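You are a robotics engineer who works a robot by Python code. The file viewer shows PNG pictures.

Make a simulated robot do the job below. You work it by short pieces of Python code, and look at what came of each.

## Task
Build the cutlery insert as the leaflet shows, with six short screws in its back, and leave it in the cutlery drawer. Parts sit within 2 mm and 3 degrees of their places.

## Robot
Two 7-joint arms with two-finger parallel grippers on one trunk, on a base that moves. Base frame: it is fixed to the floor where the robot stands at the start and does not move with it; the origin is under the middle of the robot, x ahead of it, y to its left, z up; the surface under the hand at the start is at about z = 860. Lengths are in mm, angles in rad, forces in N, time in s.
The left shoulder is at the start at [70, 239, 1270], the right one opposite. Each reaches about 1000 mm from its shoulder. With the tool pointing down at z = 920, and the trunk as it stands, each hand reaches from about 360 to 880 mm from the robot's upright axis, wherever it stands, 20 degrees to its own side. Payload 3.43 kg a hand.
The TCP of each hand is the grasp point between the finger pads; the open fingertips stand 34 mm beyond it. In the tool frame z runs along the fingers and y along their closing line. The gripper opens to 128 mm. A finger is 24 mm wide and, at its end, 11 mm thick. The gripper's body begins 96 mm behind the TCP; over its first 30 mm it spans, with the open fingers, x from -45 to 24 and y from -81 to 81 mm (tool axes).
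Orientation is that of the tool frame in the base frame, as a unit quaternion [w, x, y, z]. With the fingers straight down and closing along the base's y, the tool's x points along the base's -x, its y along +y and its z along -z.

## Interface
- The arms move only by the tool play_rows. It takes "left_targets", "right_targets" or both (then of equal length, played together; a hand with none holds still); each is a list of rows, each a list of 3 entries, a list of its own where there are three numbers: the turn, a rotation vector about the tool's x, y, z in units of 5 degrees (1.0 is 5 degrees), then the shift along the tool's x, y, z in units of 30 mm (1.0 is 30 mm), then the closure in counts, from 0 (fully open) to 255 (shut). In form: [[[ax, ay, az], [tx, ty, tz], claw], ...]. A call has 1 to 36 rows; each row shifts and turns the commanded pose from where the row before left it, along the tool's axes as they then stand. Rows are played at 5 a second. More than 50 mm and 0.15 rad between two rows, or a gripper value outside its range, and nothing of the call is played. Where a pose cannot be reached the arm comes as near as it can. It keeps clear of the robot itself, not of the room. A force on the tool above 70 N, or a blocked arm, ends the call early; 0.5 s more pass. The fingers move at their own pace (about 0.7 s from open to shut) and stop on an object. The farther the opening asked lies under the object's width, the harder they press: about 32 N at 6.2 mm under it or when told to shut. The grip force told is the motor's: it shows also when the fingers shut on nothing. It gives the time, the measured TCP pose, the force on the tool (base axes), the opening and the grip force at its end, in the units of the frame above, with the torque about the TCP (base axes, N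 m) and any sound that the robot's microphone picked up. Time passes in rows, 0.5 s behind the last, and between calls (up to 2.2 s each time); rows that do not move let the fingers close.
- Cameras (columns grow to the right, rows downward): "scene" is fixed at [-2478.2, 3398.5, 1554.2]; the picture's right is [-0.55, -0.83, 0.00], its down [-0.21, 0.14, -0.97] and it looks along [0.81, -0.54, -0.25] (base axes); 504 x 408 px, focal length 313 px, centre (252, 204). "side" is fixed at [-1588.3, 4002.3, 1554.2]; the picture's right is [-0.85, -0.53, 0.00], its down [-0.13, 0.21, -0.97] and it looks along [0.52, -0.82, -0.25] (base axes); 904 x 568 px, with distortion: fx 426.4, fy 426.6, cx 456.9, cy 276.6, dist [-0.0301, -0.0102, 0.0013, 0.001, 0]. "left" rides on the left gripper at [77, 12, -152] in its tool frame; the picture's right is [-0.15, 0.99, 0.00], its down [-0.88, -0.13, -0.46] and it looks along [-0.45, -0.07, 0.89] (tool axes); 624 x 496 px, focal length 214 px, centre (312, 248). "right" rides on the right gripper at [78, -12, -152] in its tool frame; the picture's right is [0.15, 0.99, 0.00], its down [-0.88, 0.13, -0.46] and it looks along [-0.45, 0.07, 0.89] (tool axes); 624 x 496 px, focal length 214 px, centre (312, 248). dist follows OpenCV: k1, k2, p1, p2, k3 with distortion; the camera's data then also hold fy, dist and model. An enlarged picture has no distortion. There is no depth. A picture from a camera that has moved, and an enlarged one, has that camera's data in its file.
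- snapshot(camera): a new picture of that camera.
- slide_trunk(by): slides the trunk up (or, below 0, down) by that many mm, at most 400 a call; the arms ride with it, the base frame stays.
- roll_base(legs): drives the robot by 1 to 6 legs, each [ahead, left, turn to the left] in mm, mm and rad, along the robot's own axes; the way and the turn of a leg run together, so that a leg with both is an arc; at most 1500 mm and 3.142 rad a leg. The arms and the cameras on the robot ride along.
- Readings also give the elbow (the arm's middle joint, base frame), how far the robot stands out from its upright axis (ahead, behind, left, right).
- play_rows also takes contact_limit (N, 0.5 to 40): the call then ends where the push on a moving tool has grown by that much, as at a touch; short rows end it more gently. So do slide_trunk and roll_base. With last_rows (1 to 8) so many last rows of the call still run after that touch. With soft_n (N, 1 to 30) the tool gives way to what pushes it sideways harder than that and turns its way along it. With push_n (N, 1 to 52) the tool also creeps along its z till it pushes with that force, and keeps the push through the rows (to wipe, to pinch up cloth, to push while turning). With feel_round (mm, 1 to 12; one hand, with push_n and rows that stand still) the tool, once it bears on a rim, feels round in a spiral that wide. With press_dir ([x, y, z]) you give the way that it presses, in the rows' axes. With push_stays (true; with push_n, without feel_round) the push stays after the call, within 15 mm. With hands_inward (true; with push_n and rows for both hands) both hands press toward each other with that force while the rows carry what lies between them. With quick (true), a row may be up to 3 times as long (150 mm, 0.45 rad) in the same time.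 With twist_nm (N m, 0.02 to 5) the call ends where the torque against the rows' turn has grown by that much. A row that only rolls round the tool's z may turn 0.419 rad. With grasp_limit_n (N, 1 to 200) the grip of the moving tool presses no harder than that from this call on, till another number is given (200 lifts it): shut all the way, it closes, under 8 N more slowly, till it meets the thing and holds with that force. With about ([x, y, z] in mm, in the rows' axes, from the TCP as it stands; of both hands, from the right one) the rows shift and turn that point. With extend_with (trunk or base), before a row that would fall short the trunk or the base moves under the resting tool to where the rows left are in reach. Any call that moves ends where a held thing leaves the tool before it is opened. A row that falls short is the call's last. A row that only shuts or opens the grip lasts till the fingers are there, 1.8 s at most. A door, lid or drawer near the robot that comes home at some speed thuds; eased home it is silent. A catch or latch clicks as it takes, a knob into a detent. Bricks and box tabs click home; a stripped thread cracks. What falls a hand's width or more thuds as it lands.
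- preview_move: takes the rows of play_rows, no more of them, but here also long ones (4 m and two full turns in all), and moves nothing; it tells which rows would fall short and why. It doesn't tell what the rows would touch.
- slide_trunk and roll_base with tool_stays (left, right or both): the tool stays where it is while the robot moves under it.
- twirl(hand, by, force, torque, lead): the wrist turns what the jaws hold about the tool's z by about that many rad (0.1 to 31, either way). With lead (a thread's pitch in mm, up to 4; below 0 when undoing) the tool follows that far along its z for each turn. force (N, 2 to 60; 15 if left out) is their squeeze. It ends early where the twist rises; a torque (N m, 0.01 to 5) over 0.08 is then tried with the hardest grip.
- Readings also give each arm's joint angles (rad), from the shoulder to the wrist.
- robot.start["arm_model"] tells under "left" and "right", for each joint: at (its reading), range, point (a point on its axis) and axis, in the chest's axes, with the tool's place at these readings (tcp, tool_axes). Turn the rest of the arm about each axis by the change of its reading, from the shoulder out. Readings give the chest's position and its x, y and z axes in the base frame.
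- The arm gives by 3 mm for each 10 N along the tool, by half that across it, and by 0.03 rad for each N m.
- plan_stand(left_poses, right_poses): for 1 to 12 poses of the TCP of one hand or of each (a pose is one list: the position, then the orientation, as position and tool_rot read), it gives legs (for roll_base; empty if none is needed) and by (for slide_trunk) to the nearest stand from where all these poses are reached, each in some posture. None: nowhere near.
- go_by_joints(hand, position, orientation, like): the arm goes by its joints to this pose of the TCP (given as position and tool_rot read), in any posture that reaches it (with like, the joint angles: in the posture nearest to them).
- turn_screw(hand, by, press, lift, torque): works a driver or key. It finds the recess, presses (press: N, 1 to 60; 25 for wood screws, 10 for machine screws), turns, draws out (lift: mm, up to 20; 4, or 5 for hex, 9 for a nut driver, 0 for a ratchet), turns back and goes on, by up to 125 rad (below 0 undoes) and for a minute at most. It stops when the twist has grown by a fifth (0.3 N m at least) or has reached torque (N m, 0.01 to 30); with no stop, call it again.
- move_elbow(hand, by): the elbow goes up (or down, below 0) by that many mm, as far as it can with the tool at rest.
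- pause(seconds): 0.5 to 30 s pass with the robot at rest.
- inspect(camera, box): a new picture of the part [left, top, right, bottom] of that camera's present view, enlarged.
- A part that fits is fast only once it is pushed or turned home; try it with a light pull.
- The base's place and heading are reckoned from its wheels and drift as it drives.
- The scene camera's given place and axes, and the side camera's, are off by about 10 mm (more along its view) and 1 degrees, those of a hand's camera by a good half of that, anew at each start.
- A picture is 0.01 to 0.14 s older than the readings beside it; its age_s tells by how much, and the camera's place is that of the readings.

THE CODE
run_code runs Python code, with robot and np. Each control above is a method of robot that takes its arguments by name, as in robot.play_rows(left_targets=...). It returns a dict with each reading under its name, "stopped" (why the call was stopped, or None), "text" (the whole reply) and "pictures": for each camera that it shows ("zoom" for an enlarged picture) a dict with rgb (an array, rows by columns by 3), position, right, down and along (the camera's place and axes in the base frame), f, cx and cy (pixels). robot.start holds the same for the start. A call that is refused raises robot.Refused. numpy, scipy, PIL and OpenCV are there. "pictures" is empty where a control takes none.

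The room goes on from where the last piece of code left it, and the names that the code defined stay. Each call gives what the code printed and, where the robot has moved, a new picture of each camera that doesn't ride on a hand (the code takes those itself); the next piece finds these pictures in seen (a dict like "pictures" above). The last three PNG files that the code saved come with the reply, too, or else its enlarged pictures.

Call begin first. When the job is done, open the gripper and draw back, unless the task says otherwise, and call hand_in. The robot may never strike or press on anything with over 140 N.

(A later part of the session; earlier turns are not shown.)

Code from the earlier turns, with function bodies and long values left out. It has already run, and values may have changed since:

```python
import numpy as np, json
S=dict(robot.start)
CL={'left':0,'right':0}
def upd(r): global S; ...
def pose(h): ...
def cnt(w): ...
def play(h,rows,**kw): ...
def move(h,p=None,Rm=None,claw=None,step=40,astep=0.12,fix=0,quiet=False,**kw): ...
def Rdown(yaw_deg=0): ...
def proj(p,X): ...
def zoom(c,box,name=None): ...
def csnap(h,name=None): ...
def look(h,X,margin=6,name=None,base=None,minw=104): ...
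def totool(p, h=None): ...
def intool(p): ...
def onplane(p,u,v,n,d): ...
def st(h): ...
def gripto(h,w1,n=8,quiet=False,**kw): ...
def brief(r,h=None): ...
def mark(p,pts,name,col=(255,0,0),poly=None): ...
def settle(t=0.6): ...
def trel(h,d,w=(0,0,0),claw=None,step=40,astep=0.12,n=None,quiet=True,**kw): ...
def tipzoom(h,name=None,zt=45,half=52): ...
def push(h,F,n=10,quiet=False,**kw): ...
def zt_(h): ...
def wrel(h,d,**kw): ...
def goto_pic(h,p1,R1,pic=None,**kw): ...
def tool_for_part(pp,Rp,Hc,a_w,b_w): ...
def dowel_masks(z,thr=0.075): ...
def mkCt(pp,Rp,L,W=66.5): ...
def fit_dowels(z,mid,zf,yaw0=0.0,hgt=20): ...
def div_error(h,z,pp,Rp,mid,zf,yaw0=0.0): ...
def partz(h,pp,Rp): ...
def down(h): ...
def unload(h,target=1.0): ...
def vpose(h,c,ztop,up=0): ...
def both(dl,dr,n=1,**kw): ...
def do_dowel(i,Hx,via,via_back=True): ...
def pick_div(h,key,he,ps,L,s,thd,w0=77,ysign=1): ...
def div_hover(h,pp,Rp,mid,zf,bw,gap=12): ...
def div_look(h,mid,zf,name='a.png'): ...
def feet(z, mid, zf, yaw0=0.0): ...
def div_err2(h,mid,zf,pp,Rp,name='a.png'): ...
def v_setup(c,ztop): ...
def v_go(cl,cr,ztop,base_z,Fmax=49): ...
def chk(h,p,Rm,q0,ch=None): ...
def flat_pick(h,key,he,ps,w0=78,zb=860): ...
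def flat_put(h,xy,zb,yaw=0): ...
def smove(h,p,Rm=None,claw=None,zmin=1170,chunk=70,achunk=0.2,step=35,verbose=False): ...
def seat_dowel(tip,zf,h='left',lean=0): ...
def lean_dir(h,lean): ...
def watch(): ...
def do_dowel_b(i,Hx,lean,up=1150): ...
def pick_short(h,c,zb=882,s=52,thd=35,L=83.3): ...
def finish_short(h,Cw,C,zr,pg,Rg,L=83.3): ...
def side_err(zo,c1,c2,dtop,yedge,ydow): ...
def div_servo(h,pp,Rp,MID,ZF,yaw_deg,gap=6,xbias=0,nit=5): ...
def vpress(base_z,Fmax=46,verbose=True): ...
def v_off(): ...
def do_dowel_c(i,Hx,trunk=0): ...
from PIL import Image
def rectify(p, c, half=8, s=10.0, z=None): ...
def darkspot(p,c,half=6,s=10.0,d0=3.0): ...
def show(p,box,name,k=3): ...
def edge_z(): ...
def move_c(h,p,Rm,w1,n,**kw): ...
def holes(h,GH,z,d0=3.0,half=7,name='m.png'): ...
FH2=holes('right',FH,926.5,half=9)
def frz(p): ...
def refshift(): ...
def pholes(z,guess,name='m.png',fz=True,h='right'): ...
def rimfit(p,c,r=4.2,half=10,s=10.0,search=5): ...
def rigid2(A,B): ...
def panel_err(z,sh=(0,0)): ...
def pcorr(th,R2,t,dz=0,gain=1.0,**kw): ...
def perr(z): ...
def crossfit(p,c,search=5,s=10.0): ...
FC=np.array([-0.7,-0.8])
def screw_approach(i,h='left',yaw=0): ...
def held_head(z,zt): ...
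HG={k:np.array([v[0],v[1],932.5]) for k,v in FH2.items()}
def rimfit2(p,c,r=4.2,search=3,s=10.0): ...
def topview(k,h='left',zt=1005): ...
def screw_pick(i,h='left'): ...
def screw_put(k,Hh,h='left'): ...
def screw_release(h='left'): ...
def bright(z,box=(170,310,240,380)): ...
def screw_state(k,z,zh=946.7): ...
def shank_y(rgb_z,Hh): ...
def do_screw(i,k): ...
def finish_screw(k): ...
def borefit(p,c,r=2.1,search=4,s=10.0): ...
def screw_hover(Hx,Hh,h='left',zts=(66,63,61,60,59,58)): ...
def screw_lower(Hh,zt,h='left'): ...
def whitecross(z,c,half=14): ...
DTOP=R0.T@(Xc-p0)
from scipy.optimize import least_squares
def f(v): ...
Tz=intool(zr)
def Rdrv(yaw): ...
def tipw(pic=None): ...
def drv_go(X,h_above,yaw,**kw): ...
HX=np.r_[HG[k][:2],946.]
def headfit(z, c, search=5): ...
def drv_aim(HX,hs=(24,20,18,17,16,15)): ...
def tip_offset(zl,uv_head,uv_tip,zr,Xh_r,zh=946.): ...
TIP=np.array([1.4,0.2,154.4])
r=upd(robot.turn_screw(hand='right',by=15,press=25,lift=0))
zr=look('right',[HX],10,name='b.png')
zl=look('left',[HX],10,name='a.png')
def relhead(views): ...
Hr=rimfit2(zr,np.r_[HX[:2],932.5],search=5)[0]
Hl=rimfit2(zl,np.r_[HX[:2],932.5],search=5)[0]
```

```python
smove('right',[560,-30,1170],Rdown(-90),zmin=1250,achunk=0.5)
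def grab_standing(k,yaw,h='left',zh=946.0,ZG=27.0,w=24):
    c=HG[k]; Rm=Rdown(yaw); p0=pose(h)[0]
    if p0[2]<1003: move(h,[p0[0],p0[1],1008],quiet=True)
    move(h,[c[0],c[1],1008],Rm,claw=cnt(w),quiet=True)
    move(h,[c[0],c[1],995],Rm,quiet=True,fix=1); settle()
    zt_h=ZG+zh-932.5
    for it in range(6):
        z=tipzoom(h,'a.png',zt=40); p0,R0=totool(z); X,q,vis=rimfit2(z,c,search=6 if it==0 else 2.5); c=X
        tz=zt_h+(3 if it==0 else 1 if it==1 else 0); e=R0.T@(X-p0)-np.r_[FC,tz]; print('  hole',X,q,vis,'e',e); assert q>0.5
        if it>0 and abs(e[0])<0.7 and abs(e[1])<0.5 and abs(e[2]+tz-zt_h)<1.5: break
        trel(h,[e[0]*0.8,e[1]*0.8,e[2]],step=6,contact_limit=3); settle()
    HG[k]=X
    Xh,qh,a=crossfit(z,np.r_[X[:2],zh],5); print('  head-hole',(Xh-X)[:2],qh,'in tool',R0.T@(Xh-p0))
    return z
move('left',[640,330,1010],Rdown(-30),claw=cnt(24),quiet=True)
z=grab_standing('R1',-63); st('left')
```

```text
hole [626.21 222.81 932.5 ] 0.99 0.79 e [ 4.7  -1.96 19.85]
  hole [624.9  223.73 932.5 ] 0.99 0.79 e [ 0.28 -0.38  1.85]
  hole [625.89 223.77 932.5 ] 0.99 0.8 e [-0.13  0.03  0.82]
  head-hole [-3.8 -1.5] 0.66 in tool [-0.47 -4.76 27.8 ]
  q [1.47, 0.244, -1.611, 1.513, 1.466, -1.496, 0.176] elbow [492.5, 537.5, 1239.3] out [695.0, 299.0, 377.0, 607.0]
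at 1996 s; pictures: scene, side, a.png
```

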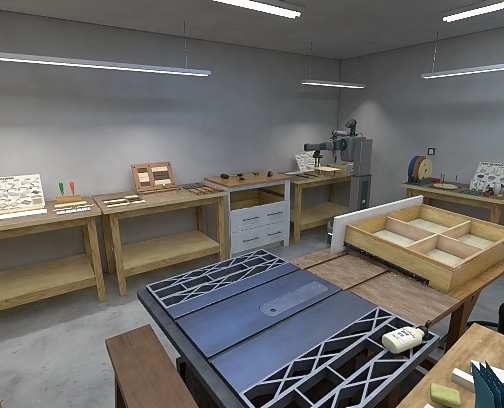

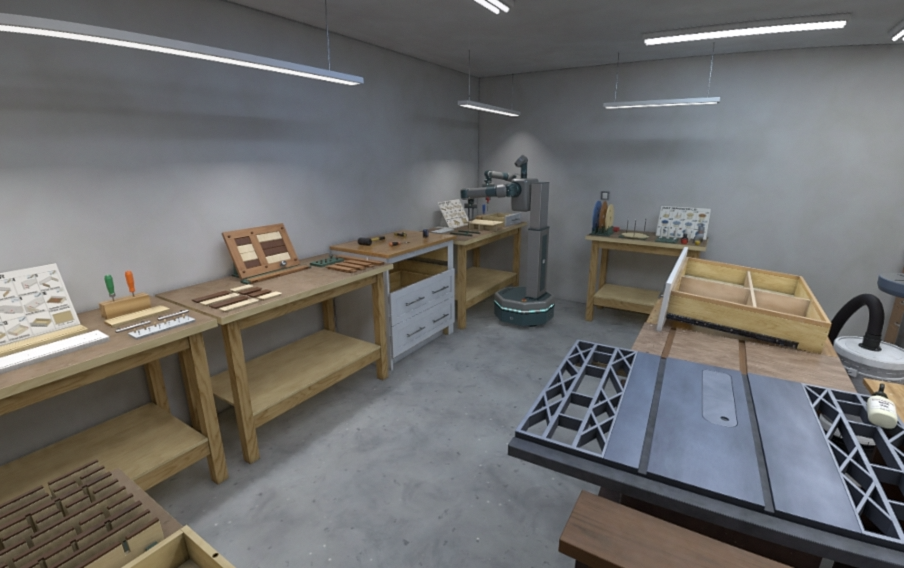

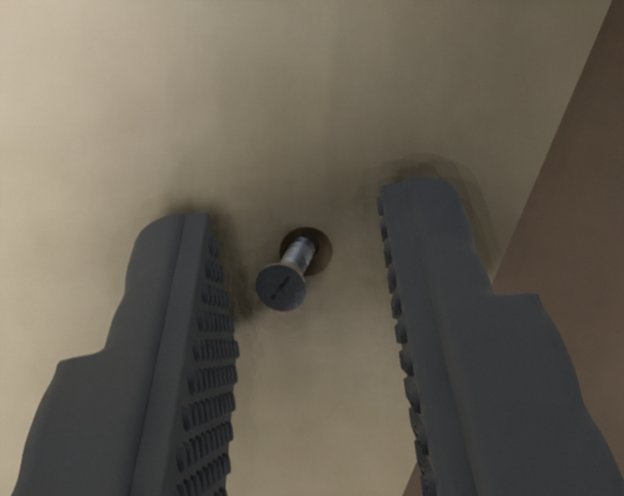

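```python
ims=[]
for w in (14,10.5,7):
    r=gripto('left',w,6,quiet=True); print(w,r['left_width'],r['left_mean force'],r['left_gripper_force'])
    ims.append(bright(tipzoom('left',zt=35)))
    if np.linalg.norm(r['left_mean force'])>4: break
Image.fromarray(np.hstack(ims)).resize((420*len(ims),420),Image.BICUBIC).save('a.png')
```

```text
14 14.0 [0.02, -0.1, -0.03] 0.0
10.5 10.1 [0.01, 0.17, -0.02] 0.1
7 7.7 [0.27, 0.03, -0.03] 0.4
at 2002 s; pictures: scene, side, a.png
```

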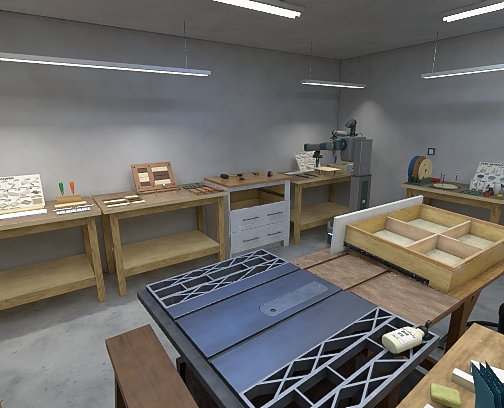

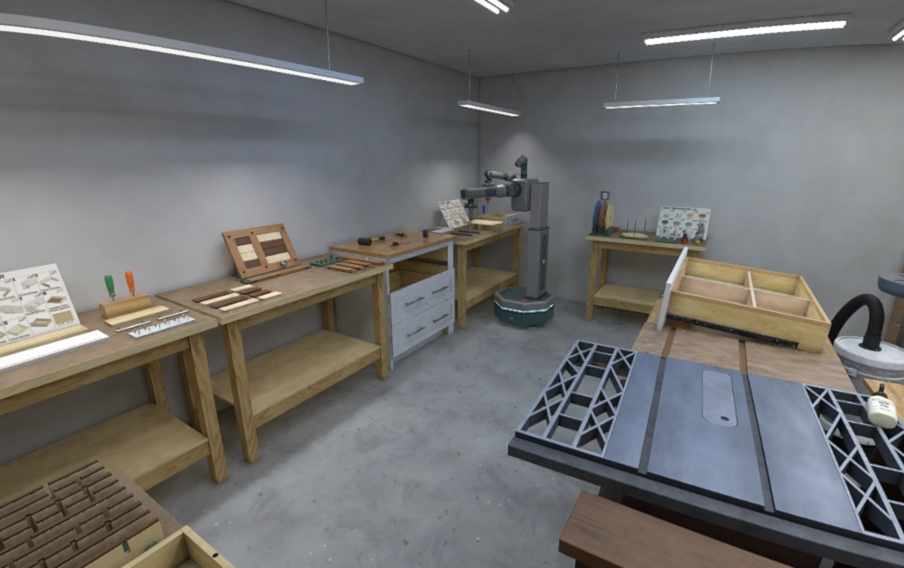

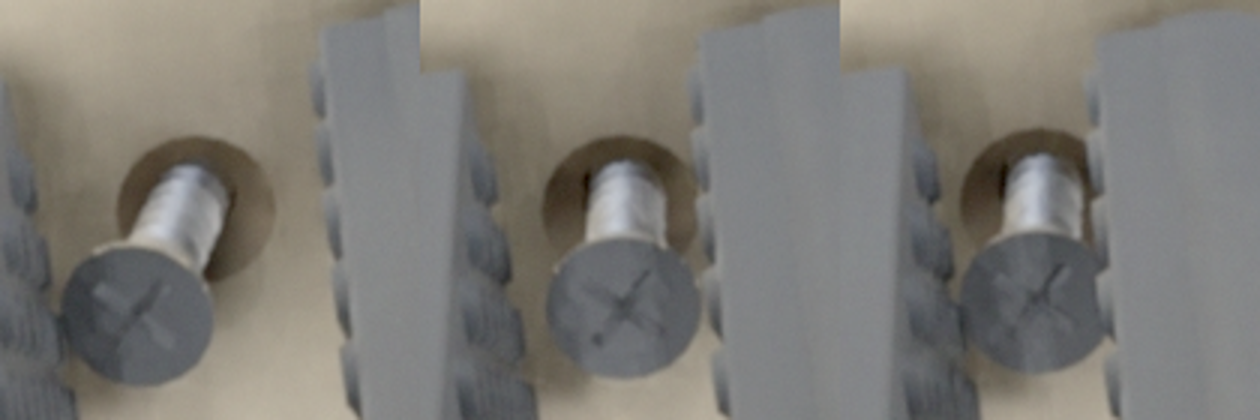

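```python
r=gripto('left',0,3); z=tipzoom('left',zt=35); Hh,q=held_head(z,27.5); print(Hh,q, zt_('left'))
r=push('left',12,8); print(zt_('left'))
z0=tipzoom('left',zt=35); print(held_head(z0,27.5))
def hand_turn(ang,F,Hh,n=None,h='left',**kw):
    n=n or int(np.ceil(abs(ang)/0.14))
    rows=[[[0,0,float(ang/n/np.radians(5))],[0,0,0],CL[h]]]*n+[[[0,0,0],[0,0,0],CL[h]]]*3
    r=play(h,rows,push_n=F,about=[float(Hh[0]),float(Hh[1]),float(Hh[2])],**kw); brief(r,h); print(r[h+'_joint angles'][6]); return r
r=hand_turn(1.3,12,Hh)
z1=tipzoom('left',zt=35)
r=hand_turn(1.3,12,Hh)
z2=tipzoom('left',zt=35)
Image.fromarray(np.hstack([bright(z0),bright(z1),bright(z2)])).resize((1260,420),Image.BICUBIC).save('a.png')
```

```text
t=2002.9 stop=None
 left p=[624.6, 223.7, 973.0] z=[0.008, 0.002, -1.0] y=[0.894, 0.449, 0.008] F=[1.1, -0.6, -0.3] T=[-0.01, -0.07, -0.02] w=6.5 g=22.2
 extra {'left_mean force': [0.81, -0.34, 0.16], 'right_mean force': [-0.04, 0.09, -0.82]}
[-0.4  0.1 27.5] 0.51 973.0
t=2004.7 stop=None
 left p=[624.8, 223.2, 973.3] z=[0.007, 0.0, -1.0] y=[0.894, 0.447, 0.007] F=[-2.0, 0.2, 11.8] T=[-0.01, 0.03, -0.01] w=6.3 g=21.3
 extra {'left_mean force': [-0.64, -0.21, 10.27], 'right_mean force': [-0.1, -0.05, -1.14]}
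973.3
(array([-0.6,  0.1, 27.5]), 0.49)
t=2007.5 stop=None
 left p=[626.9, 224.3, 968.3] z=[0.006, -0.004, -1.0] y=[0.672, -0.741, 0.007] F=[-0.2, 1.0, 11.9] T=[0.01, -0.02, 0.06] w=6.7 g=23.0
 extra {'left_mean force': [0.08, 1.25, 10.99], 'right_mean force': [-0.29, 0.18, -0.71]}
-1.131
t=2010.3 stop=None
 left p=[626.9, 224.8, 966.0] z=[0.0, -0.0, -1.0] y=[-0.531, -0.848, 0.0] F=[-1.6, 1.1, 13.5] T=[0.02, 0.1, 0.07] w=6.7 g=22.4
 extra {'left_mean force': [-1.48, 0.65, 11.78], 'right_mean force': [0.09, 0.19, -0.9]}
-2.431
at 2010 s; pictures: scene, side, a.png
```

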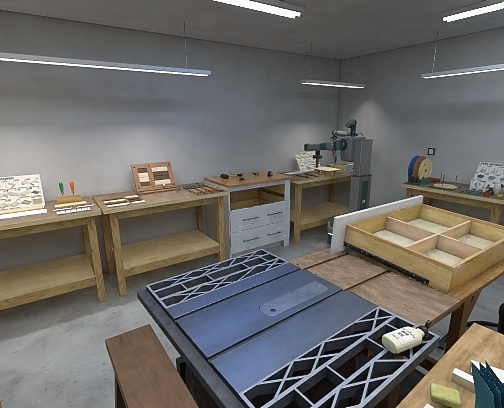

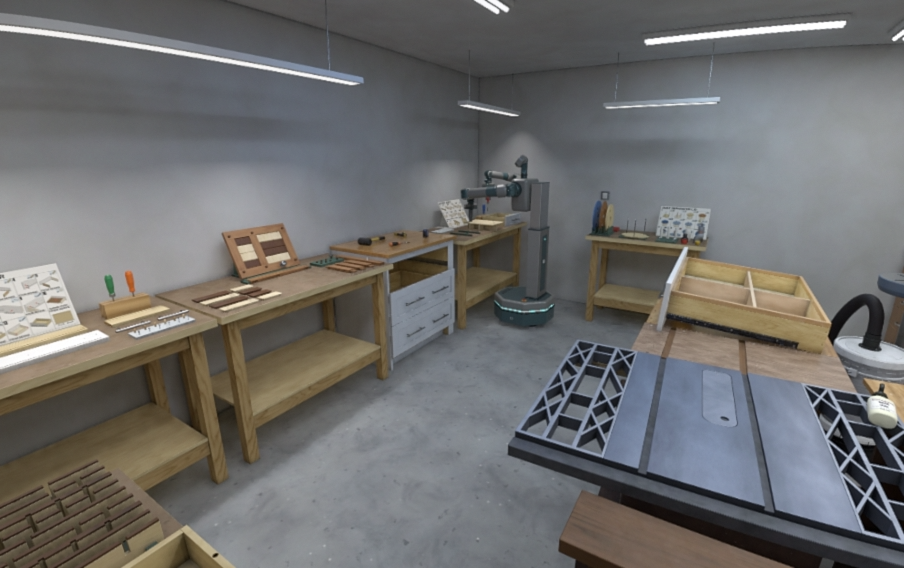

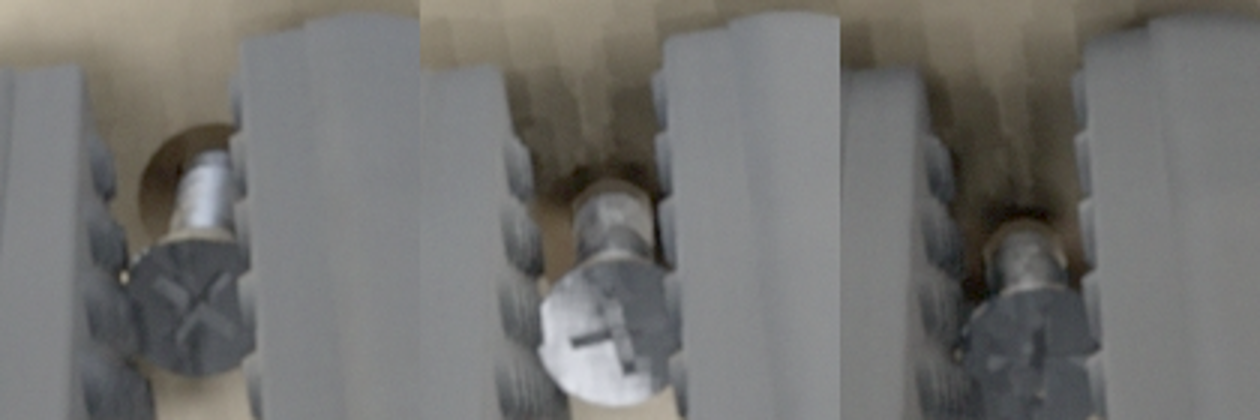

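```python
unload('left'); settle(); print(zt_('left'),S['left_mean force'])
for i in range(4):
    trel('left',[0,0,-0.8]); settle(); print(zt_('left'),S['left_mean force'],S['left_wrist_torque'])
    if S['left_mean force'][2]<-2.5: break
z2=tipzoom('left','a.png',zt=35)
```

```text
966.0 [0.99, 0.48, 0.32]
967.1 [0.21, 0.49, -0.14] [-0.04, -0.01, 0.03]
966.6 [-0.88, 0.34, -0.09] [-0.03, 0.07, 0.01]
969.4 [-1.71, -0.35, 0.28] [-0.04, 0.05, 0.03]
969.2 [-1.45, 0.09, -0.02] [0.0, 0.01, 0.0]
at 2017 s; pictures: scene, side, a.png
```

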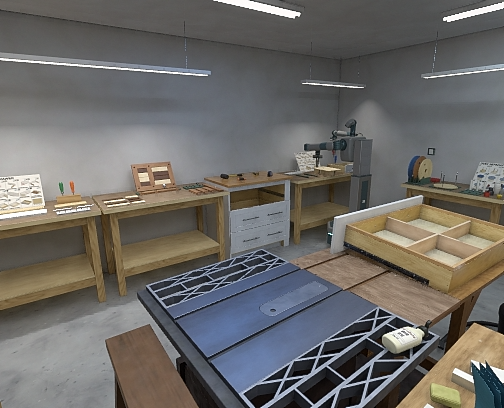

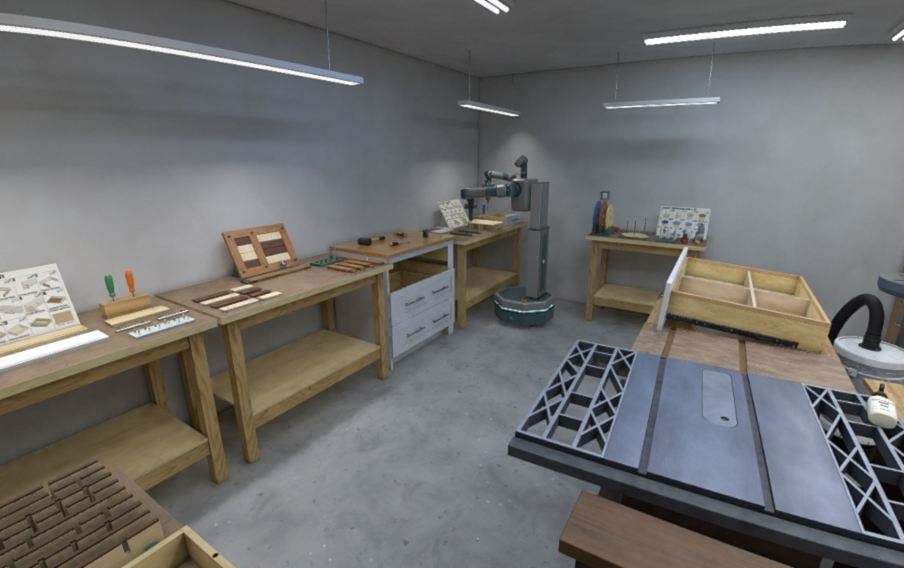

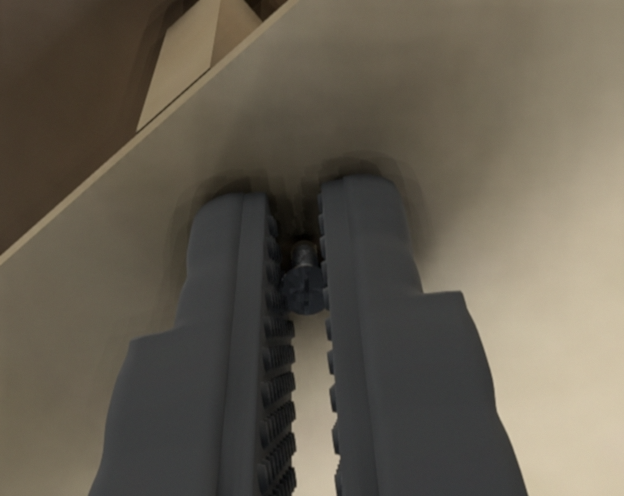

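```python
r=trel('left',[0,0,-12],step=2,contact_limit=4,quiet=False); trel('left',[0,0,-30],step=10)
print(S['left_joint angles'])
rows=[[[0,0,-float(3.7/27/np.radians(5))],[0,0,0],CL['left']]]*27; play('left',rows); 
move('left',[HG['R1'][0]+74,HG['R1'][1]-10,1010],Rdown(0),quiet=True); settle(); st('left')
z=look('left',[HG['R1']],4); X,q,vis=rimfit2(z,HG['R1'],search=6); Xp,d,_=darkspot(z,np.r_[X[:2],926.5],half=3,d0=2.6); print(X,Xp-X,d)
Image.fromarray(rectify(z,X,half=7,s=30)[0]).save('a.png')
p0,R0=pose('left'); c=p0+R0@[0,0,38]
zr=look('right',[c],6,name='b.png'); print(proj(zr,c), zr['position'])
```

```text
t=2019.0 stop=stopped in row 6 (left hand): the force on the tool changed by as much as was asked; the c
 left p=[626.8, 225.7, 975.2] z=[0.005, 0.003, -1.0] y=[-0.534, -0.846, -0.005] F=[1.2, 0.2, -2.7] T=[0.06, -0.08, -0.05] w=6.7 g=22.9
[1.515, 0.248, -1.597, 1.529, 1.508, -1.525, -2.414]
  q [1.471, 0.134, -1.478, 1.183, 1.443, -1.599, 1.045] elbow [495.0, 496.2, 1238.8] out [755.0, 299.0, 339.0, 607.0]
[629.55 228.71 932.5 ] [ 2.32  0.44 -6.  ] 2.1349935761383176
[310.93 105.92] [ 552.97   56.81 1327.  ]
at 2028 s; pictures: scene, side, a.png, b.png
```

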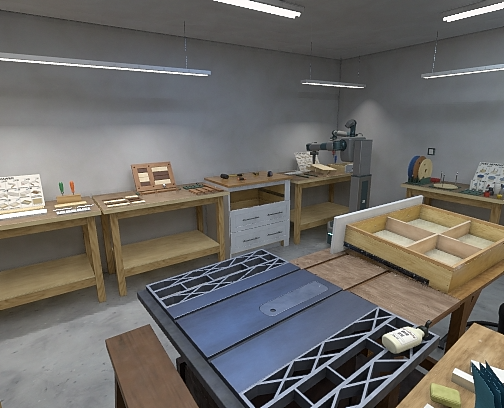

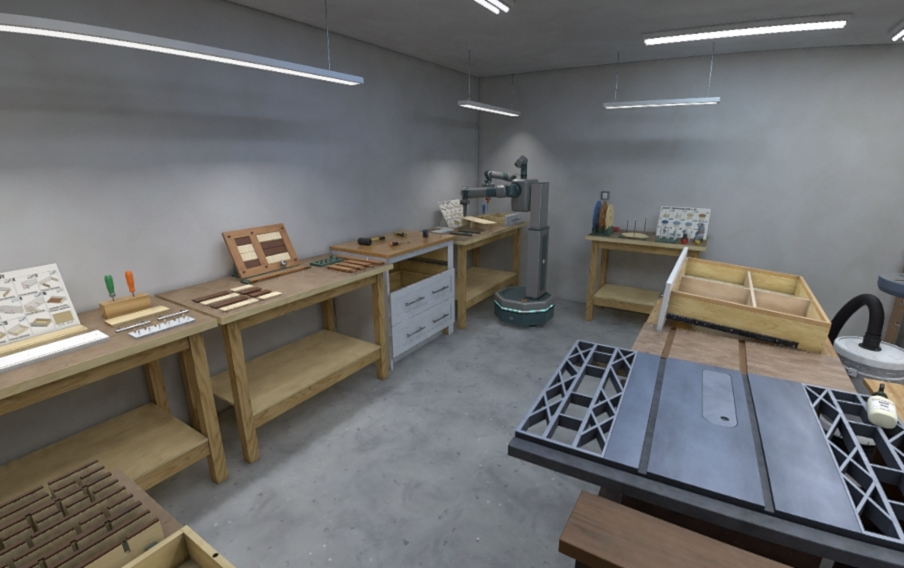

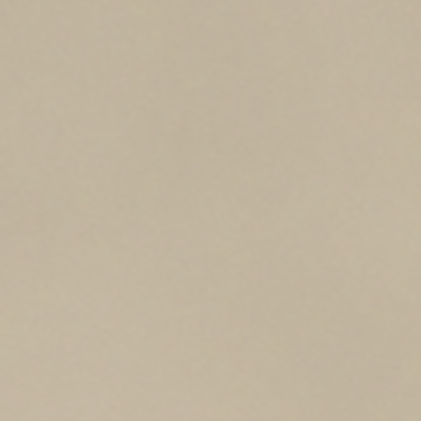

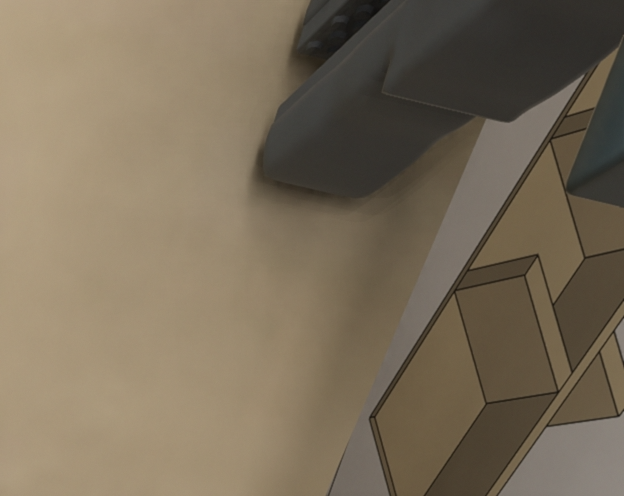

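```python
brief(S)
pl=csnap('left','l.png'); pr=csnap('right','r.png')
zs=zoom('side',[440,190,540,253],'a.png')
```

```text
t=2028.2 stop=None
 left p=[700.7, 214.4, 1006.4] z=[0.002, -0.002, -1.0] y=[0.0, 1.0, -0.002] F=[-0.2, 1.0, -4.1] T=[0.0, -0.01, -0.01] w=6.4 g=22.1
 right p=[564.0, -27.9, 1167.8] z=[0.004, 0.004, -1.0] y=[1.0, 0.001, 0.004] F=[0.3, -0.4, -0.9] T=[-0.04, 0.0, 0.02] w=26.7 g=25.9
 extra {'left_mean force': [-0.93, 0.66, -4.38], 'right_mean force': [-0.41, 0.18, -0.78]}
at 2028 s; pictures: l.png, r.png, a.png
```

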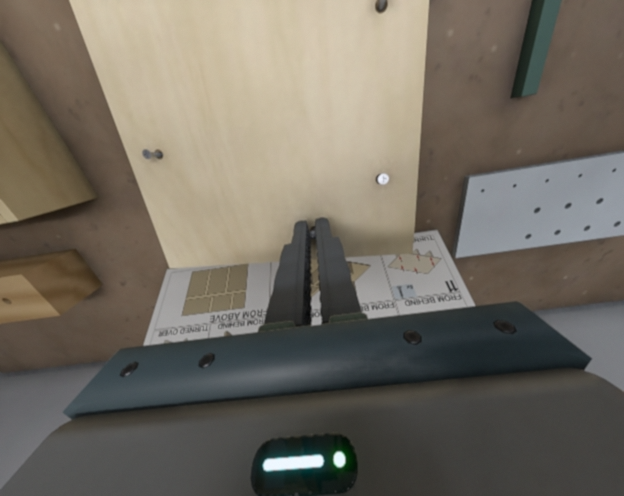

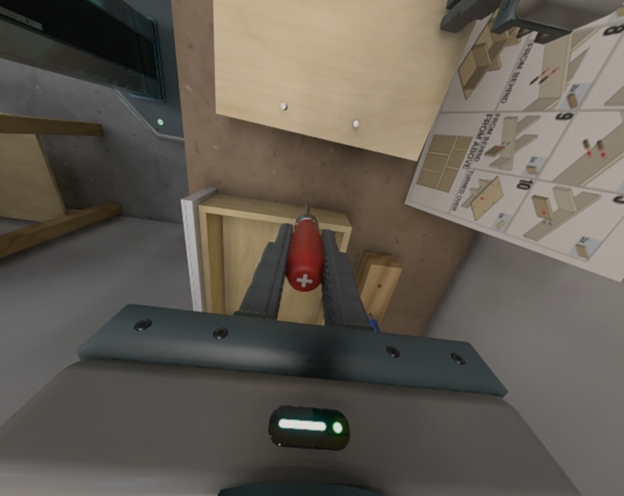

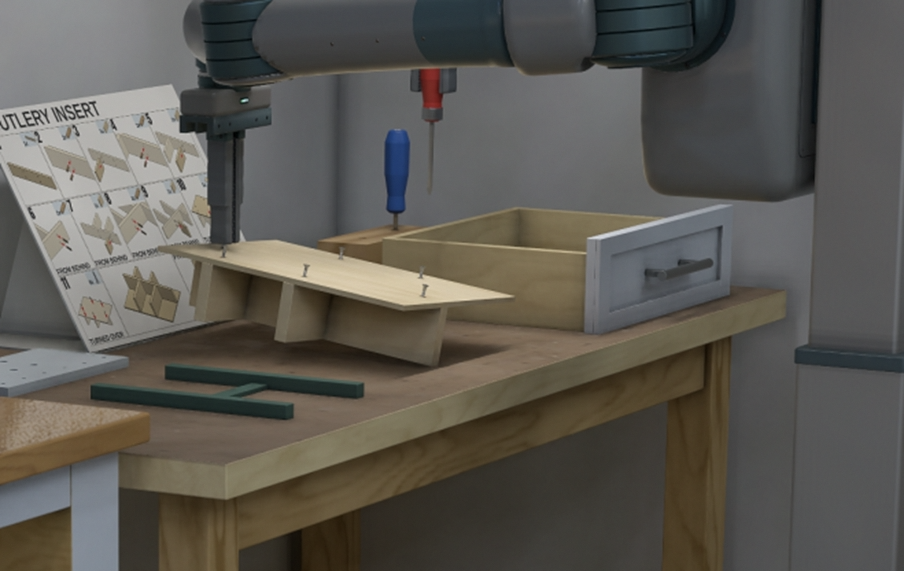

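```python
for i in range(10):
    r=wrel('left',[1.0,0,-4 if i<7 else -2],step=2); settle()
    print(S['left_position'],S['left_mean force'])
    if S['left_mean force'][2]>-2.2: break
zs=zoom('side',[440,190,540,253],'a.png'); z=tipzoom('left','b.png',zt=35)
```

```text
[701.7, 214.1, 1004.5] [2.27, 0.52, -3.44]
[703.7, 215.2, 1000.7] [1.51, -0.27, -4.11]
[704.4, 214.0, 999.0] [0.83, 0.42, -3.56]
[704.6, 213.3, 995.2] [1.36, 0.6, -3.68]
[705.6, 212.9, 991.2] [1.95, 0.56, -3.74]
[706.8, 214.3, 986.8] [1.5, -0.23, -3.42]
[707.7, 213.2, 981.4] [1.48, 0.19, -3.36]
[707.7, 214.3, 979.9] [1.39, -0.06, -4.02]
[707.9, 213.3, 977.6] [0.44, 0.64, -3.84]
[710.1, 214.4, 975.3] [-0.29, 0.36, -4.4]
at 2044 s; pictures: scene, side, a.png, b.png
```

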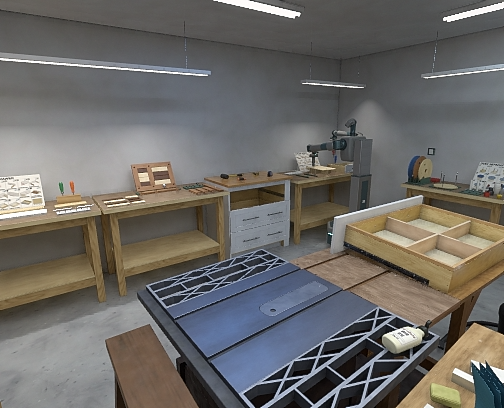

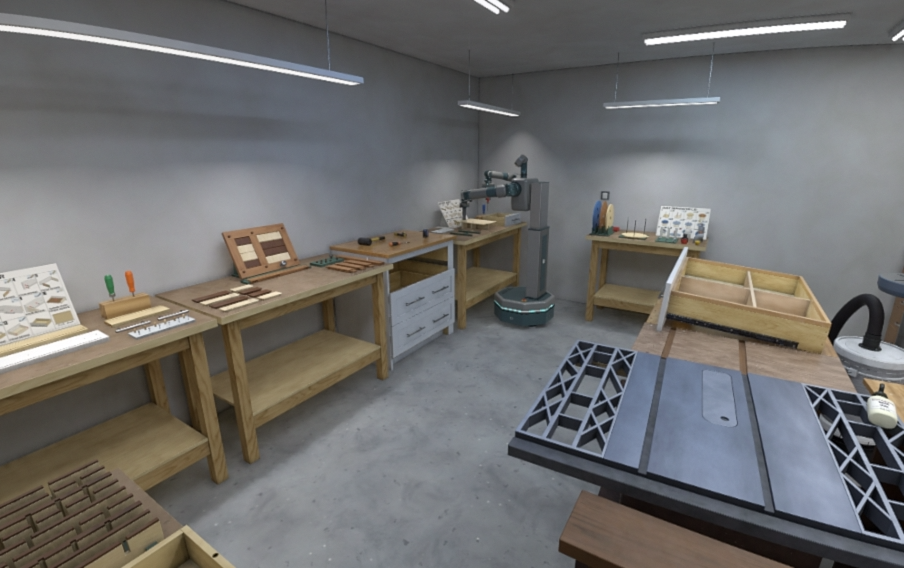

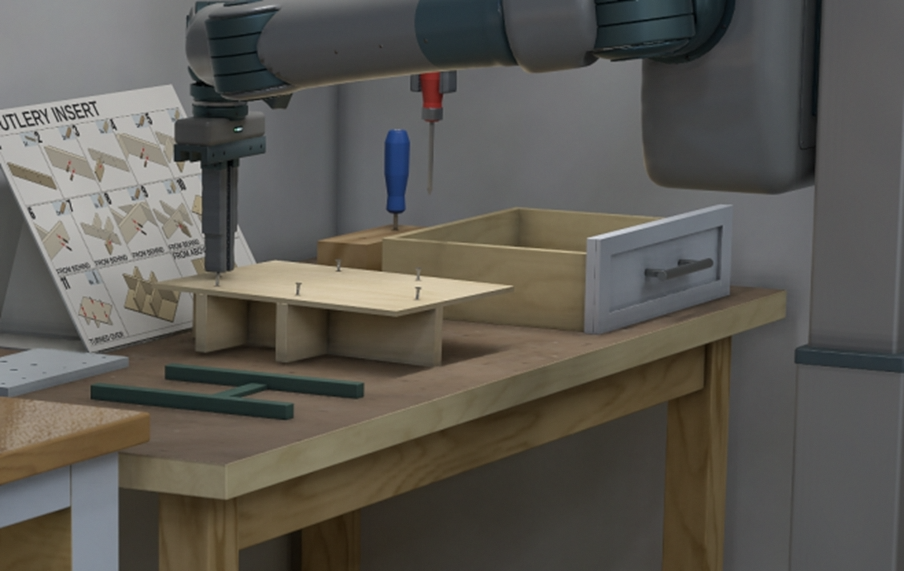

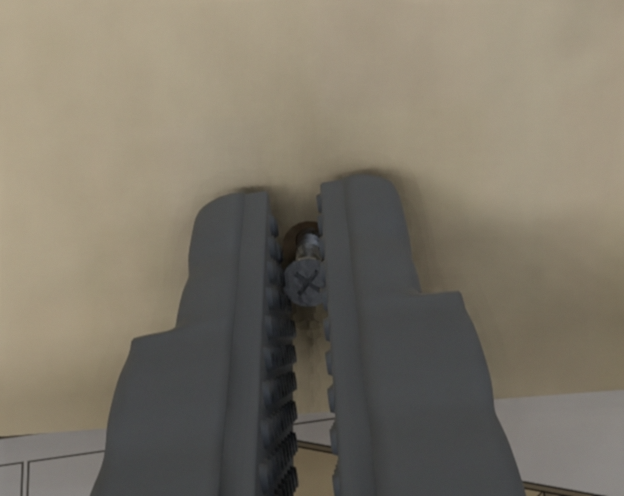

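```python
for i in range(8):
    r=wrel('left',[0.2,0,-1.2],step=2); settle()
    print(S['left_position'],S['left_mean force'])
    if S['left_mean force'][2]>-0.6: break
z0=tipzoom('left',zt=35)
if S['left_mean force'][2]>-0.6:
    gripto('left',9,8,quiet=True); gripto('left',22,4)
z1=tipzoom('left',zt=35)
Image.fromarray(np.hstack([bright(z0),bright(z1)])).resize((840,420),Image.BICUBIC).save('a.png')
zs=zoom('side',[455,215,515,253],'b.png')
```

```text
[708.9, 214.5, 974.9] [0.41, -0.14, -3.91]
[709.0, 214.6, 974.3] [0.79, -0.04, -4.05]
[709.5, 214.2, 972.7] [-0.23, 0.25, -3.1]
[709.6, 214.3, 972.7] [-0.26, -0.97, -0.51]
t=2052.1 stop=None
 left p=[710.3, 215.0, 971.3] z=[0.004, -0.004, -1.0] y=[0.0, 1.0, -0.004] F=[-0.8, 0.6, 0.0] T=[0.02, -0.01, 0.0] w=21.5 g=0.0
 extra {'left_mean force': [-0.1, -0.06, -0.05], 'right_mean force': [0.06, -0.1, -0.79]}
at 2052 s; pictures: scene, side, a.png, b.png
```

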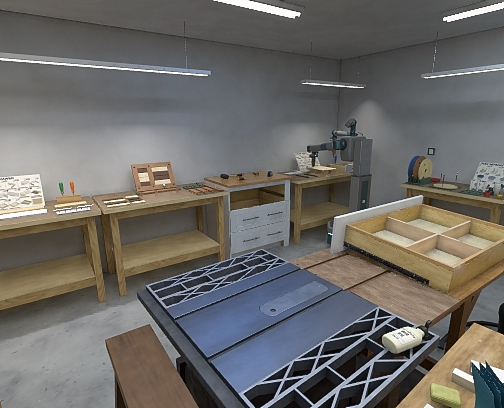

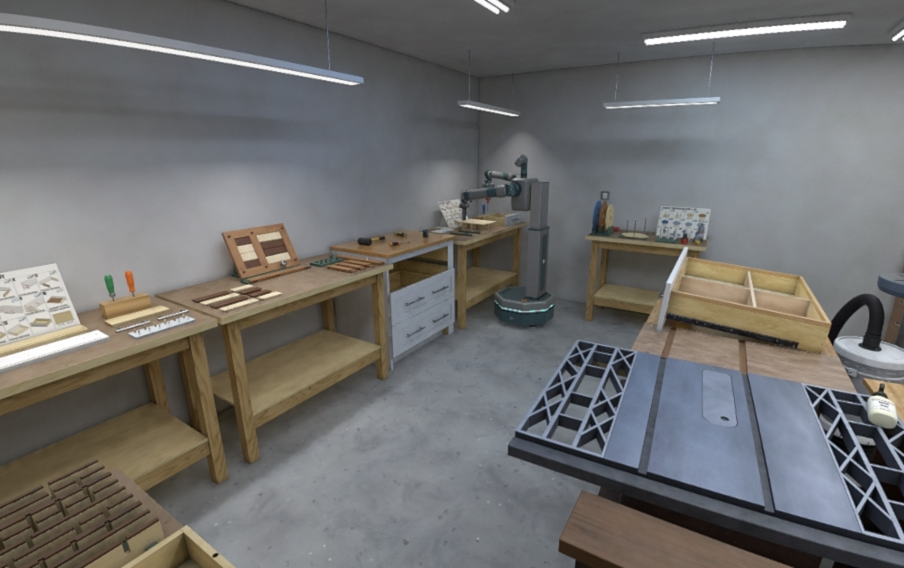

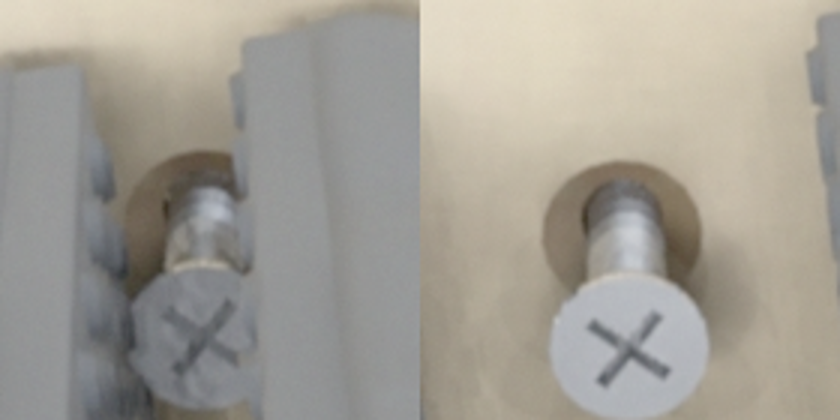

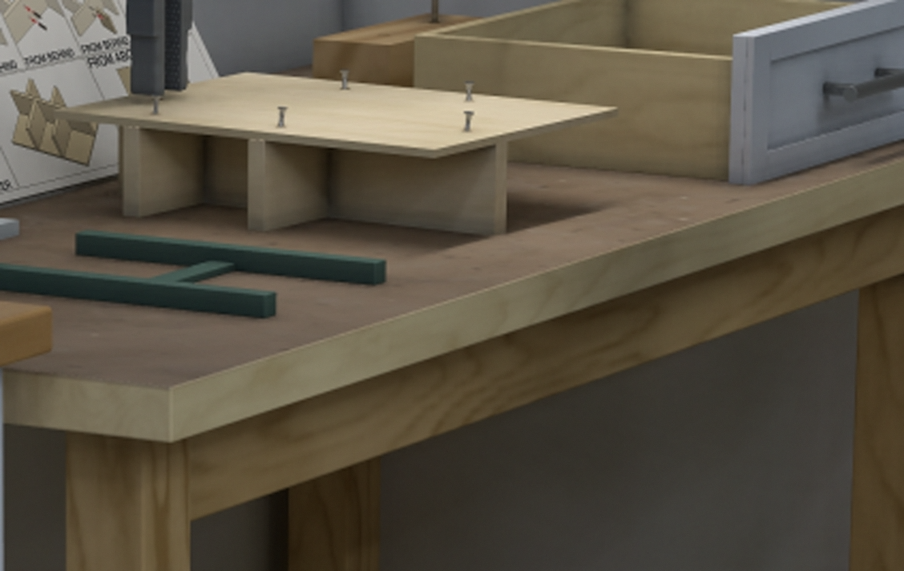

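```python
r=trel('left',[0,0,-40],step=8,contact_limit=3); assert not r['stopped']
move('left',[640,190,1080],Rdown(0),claw=cnt(128),quiet=True); settle()
pl=csnap('left','l.png')
HG0={k:v.copy() for k,v in HG.items()}
ims=[]
for k in ('S1','S2','R1','R2','L1','L2'):
    c=HG0[k]+[84,-10,0]; z=look('left',[c],4); X,q,vis=rimfit2(z,c,search=12); Xh,qh=headfit(z,np.r_[X[:2],946.5],4)
    print(k,X,q,vis,(Xh-X)[:2],qh); HG[k]=X; ims.append(rectify(z,X,half=14,s=10)[0])
Image.fromarray(np.vstack([np.hstack(ims[:3]),np.hstack(ims[3:])])).save('m.png')
```

```text
S1 [677.64 276.05 932.5 ] 1.0 0.71 [-0.9 -0.3] 0.8
S2 [567.33 284.78 932.5 ] 1.0 0.59 [-1.1 -0.5] 0.62
R1 [713.16 212.77 932.5 ] 1.0 0.8 [0.2 0. ] 0.77
R2 [454.57 225.12 932.5 ] 0.02 1.0 [-2.9 -1. ] 0.18
L1 [622.34  88.59 932.5 ] 0.99 0.77 [ 0.3 -0.2] 0.86
L2 [512.08  97.47 932.5 ] 0.84 0.68 [0.  0.3] 0.64
at 2056 s; pictures: scene, side, l.png, m.png
```

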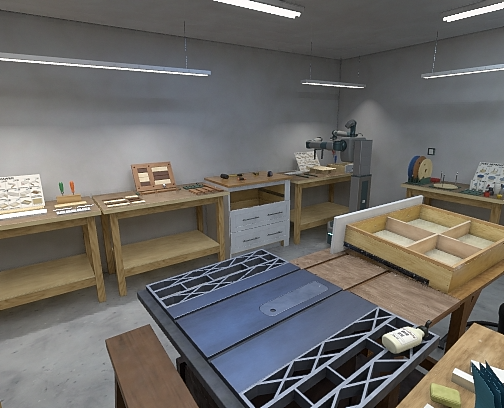

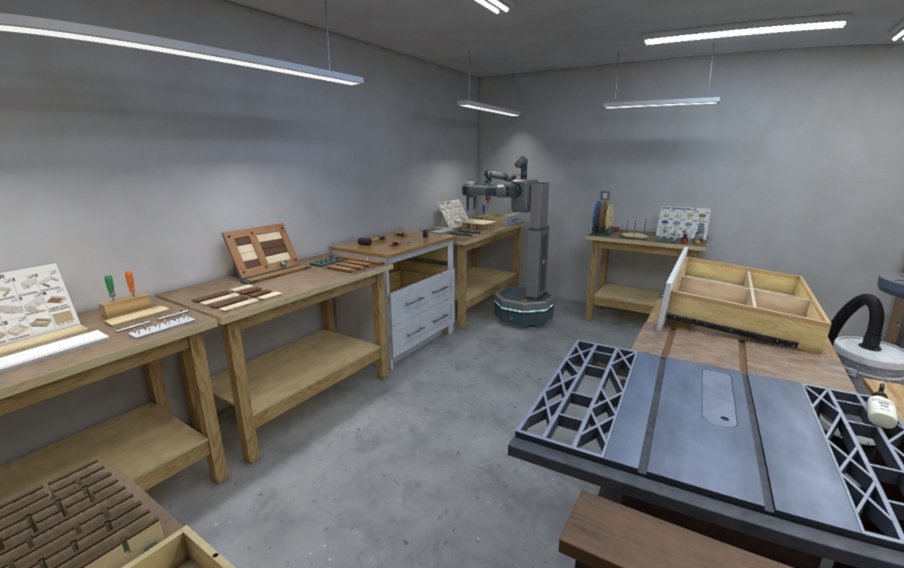

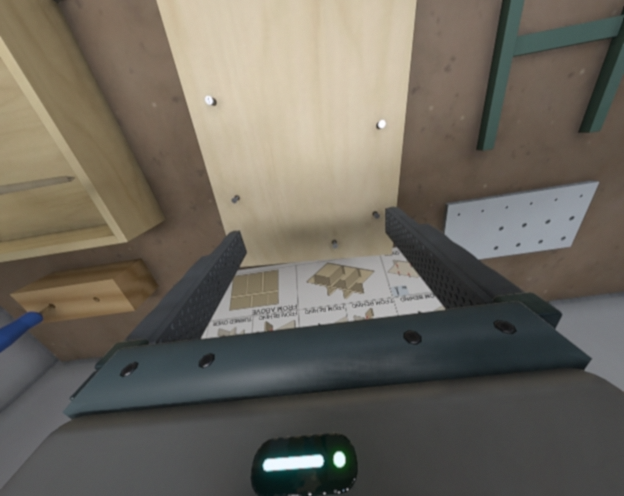

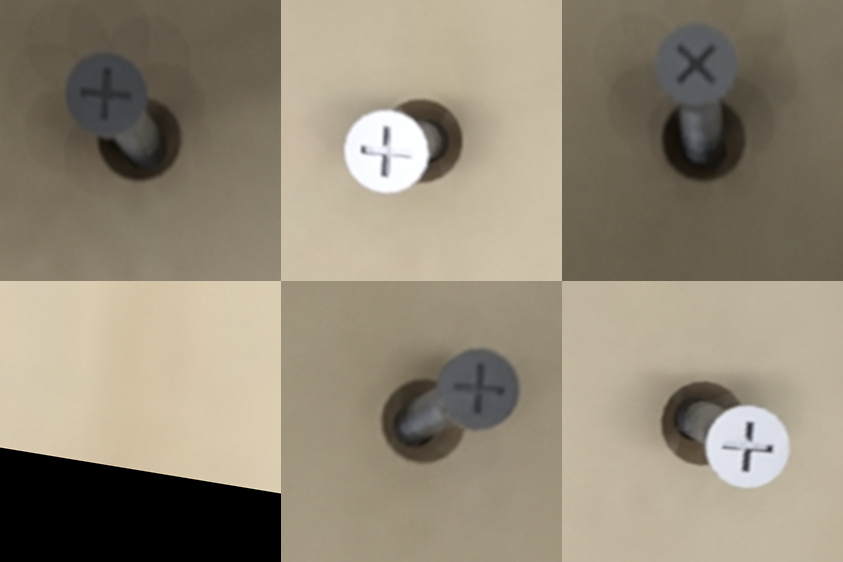

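```python
ks=['S1','S2','R1','L1','L2']
th,R2m,t,scl,res=rigid2([FH2[k] for k in ks],[HG[k] for k in ks]); print(np.degrees(th),scl,np.abs(res).max())
HG['R2']=np.r_[R2m@FH2['R2'][:2]+t,932.5]; print(HG['R2'])
ax=(HG['R1']-HG['R2']); ax/=np.linalg.norm(ax); yawI=np.degrees(np.arctan2(ax[1],ax[0])); print(yawI)
move('left',[400,228,1030],Rdown(yawI),claw=cnt(128),quiet=True); settle()
z=look('left',[HG['R2']+[10,0,14],HG['R2']-ax*30-[0,0,30]],8,name='a.png'); X,q,vis=rimfit2(z,HG['R2'],search=6); print(X,q,z['position'])
z1=look('left',[HG['R1']],4); X1,q1,_=rimfit2(z1,HG['R1'],search=6); print(X1,q1)
ax=(X1-X); print(np.linalg.norm(ax)); ax/=np.linalg.norm(ax); ay=np.cross([0,0,1],ax)
E=X-ax*30
mark(z,[E+ay*s+[0,0,dz] for s in (-7.5,7.5) for dz in (-6,-16,-26)]+[E+ay*s for s in (-20,20)],'a.png')
```

```text
-3.564430985260283 1.0035609762305657 0.496037882693102
[441.63 234.45 932.5 ]
-4.566323237877675
[442.75 232.5  932.5 ] 0.99 [ 327.2   243.82 1176.11]
[707.16 206.77 932.5 ] 0.0
265.6609384926319
at 2059 s; pictures: scene, side, a.png
```

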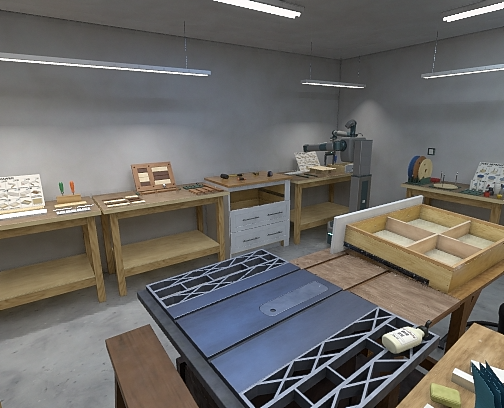

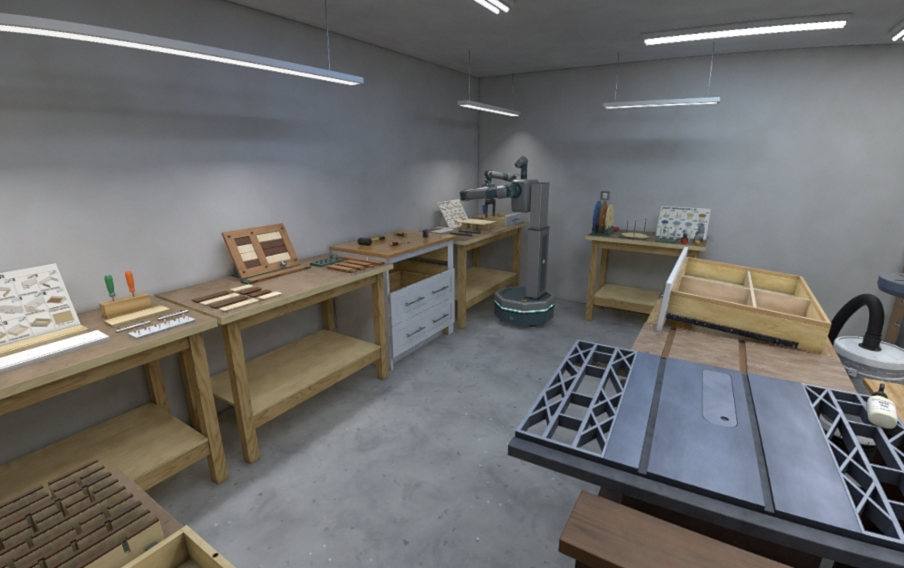

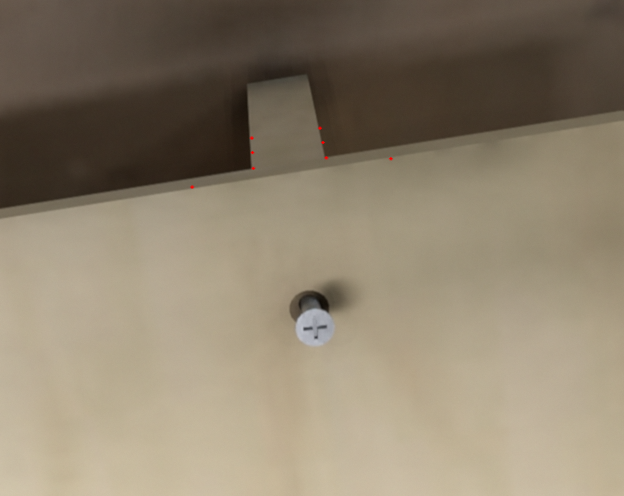

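```python
HG['R2']=X
move('left',[560,400,1030],Rdown(0),claw=cnt(60),quiet=True)
move('left',[745,440,1005],Rdown(0),quiet=True)
z=tipzoom('right',zt=150); Tz=intool(z); print(onplane(Tz,309,222,np.array([0,0,1.]),154.4), onplane(Tz,315,233,np.array([0,0,1.]),154.4))
TIP=TIP+onplane(Tz,309,222,np.array([0,0,1.]),154.4)-onplane(Tz,315,233,np.array([0,0,1.]),154.4); print(TIP)
k='R1'; HX=np.r_[HG[k][:2],946.5]
smove('right',[660,150,1160],Rdown(-120),zmin=1250,achunk=0.5)
drv_go(HX,50,-150); drv_go(HX,30,-150,fix=1); settle(); st('right')
Xh,e=drv_aim(HX)
trel('right',[e[0]*0.5,e[1]*0.5,e[2]-7],step=3,contact_limit=2.5); settle()
zl=look('left',[HX],10,name='a.png'); zr=tipzoom('right','b.png',zt=150)
Xl,q,a=crossfit(zl,HX,7); print(Xl,proj(zl,Xl),proj(zl,Xl+[0,0,7]))
```

```text
[  4.64  -2.07 154.4 ] [  2.13  -0.21 154.4 ]
[  3.91  -1.65 154.4 ]
  q [1.747, 0.155, -1.623, 1.134, -1.407, 1.627, 0.45] elbow [488.2, -46.7, 1348.2] out [801.0, 299.0, 486.0, 348.0]
  head [710.06 215.27 946.5 ] 0.9 cross [-0.2  0. ] 0.83 e [-0.94 -3.14  4.99]
  head [709.56 215.27 946.5 ] 0.9 cross [-0.2 -0.1] 0.75 e [-0.24 -1.78  3.63]
  head [709.86 215.57 946.5 ] 0.9 cross [-0.2 -0.1] 0.78 e [-0.39 -0.37  2.72]
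[709.56 212.57 946.5 ] [299.38 227.55] [259.45 243.1 ]
at 2075 s; pictures: scene, side, a.png, b.png
```

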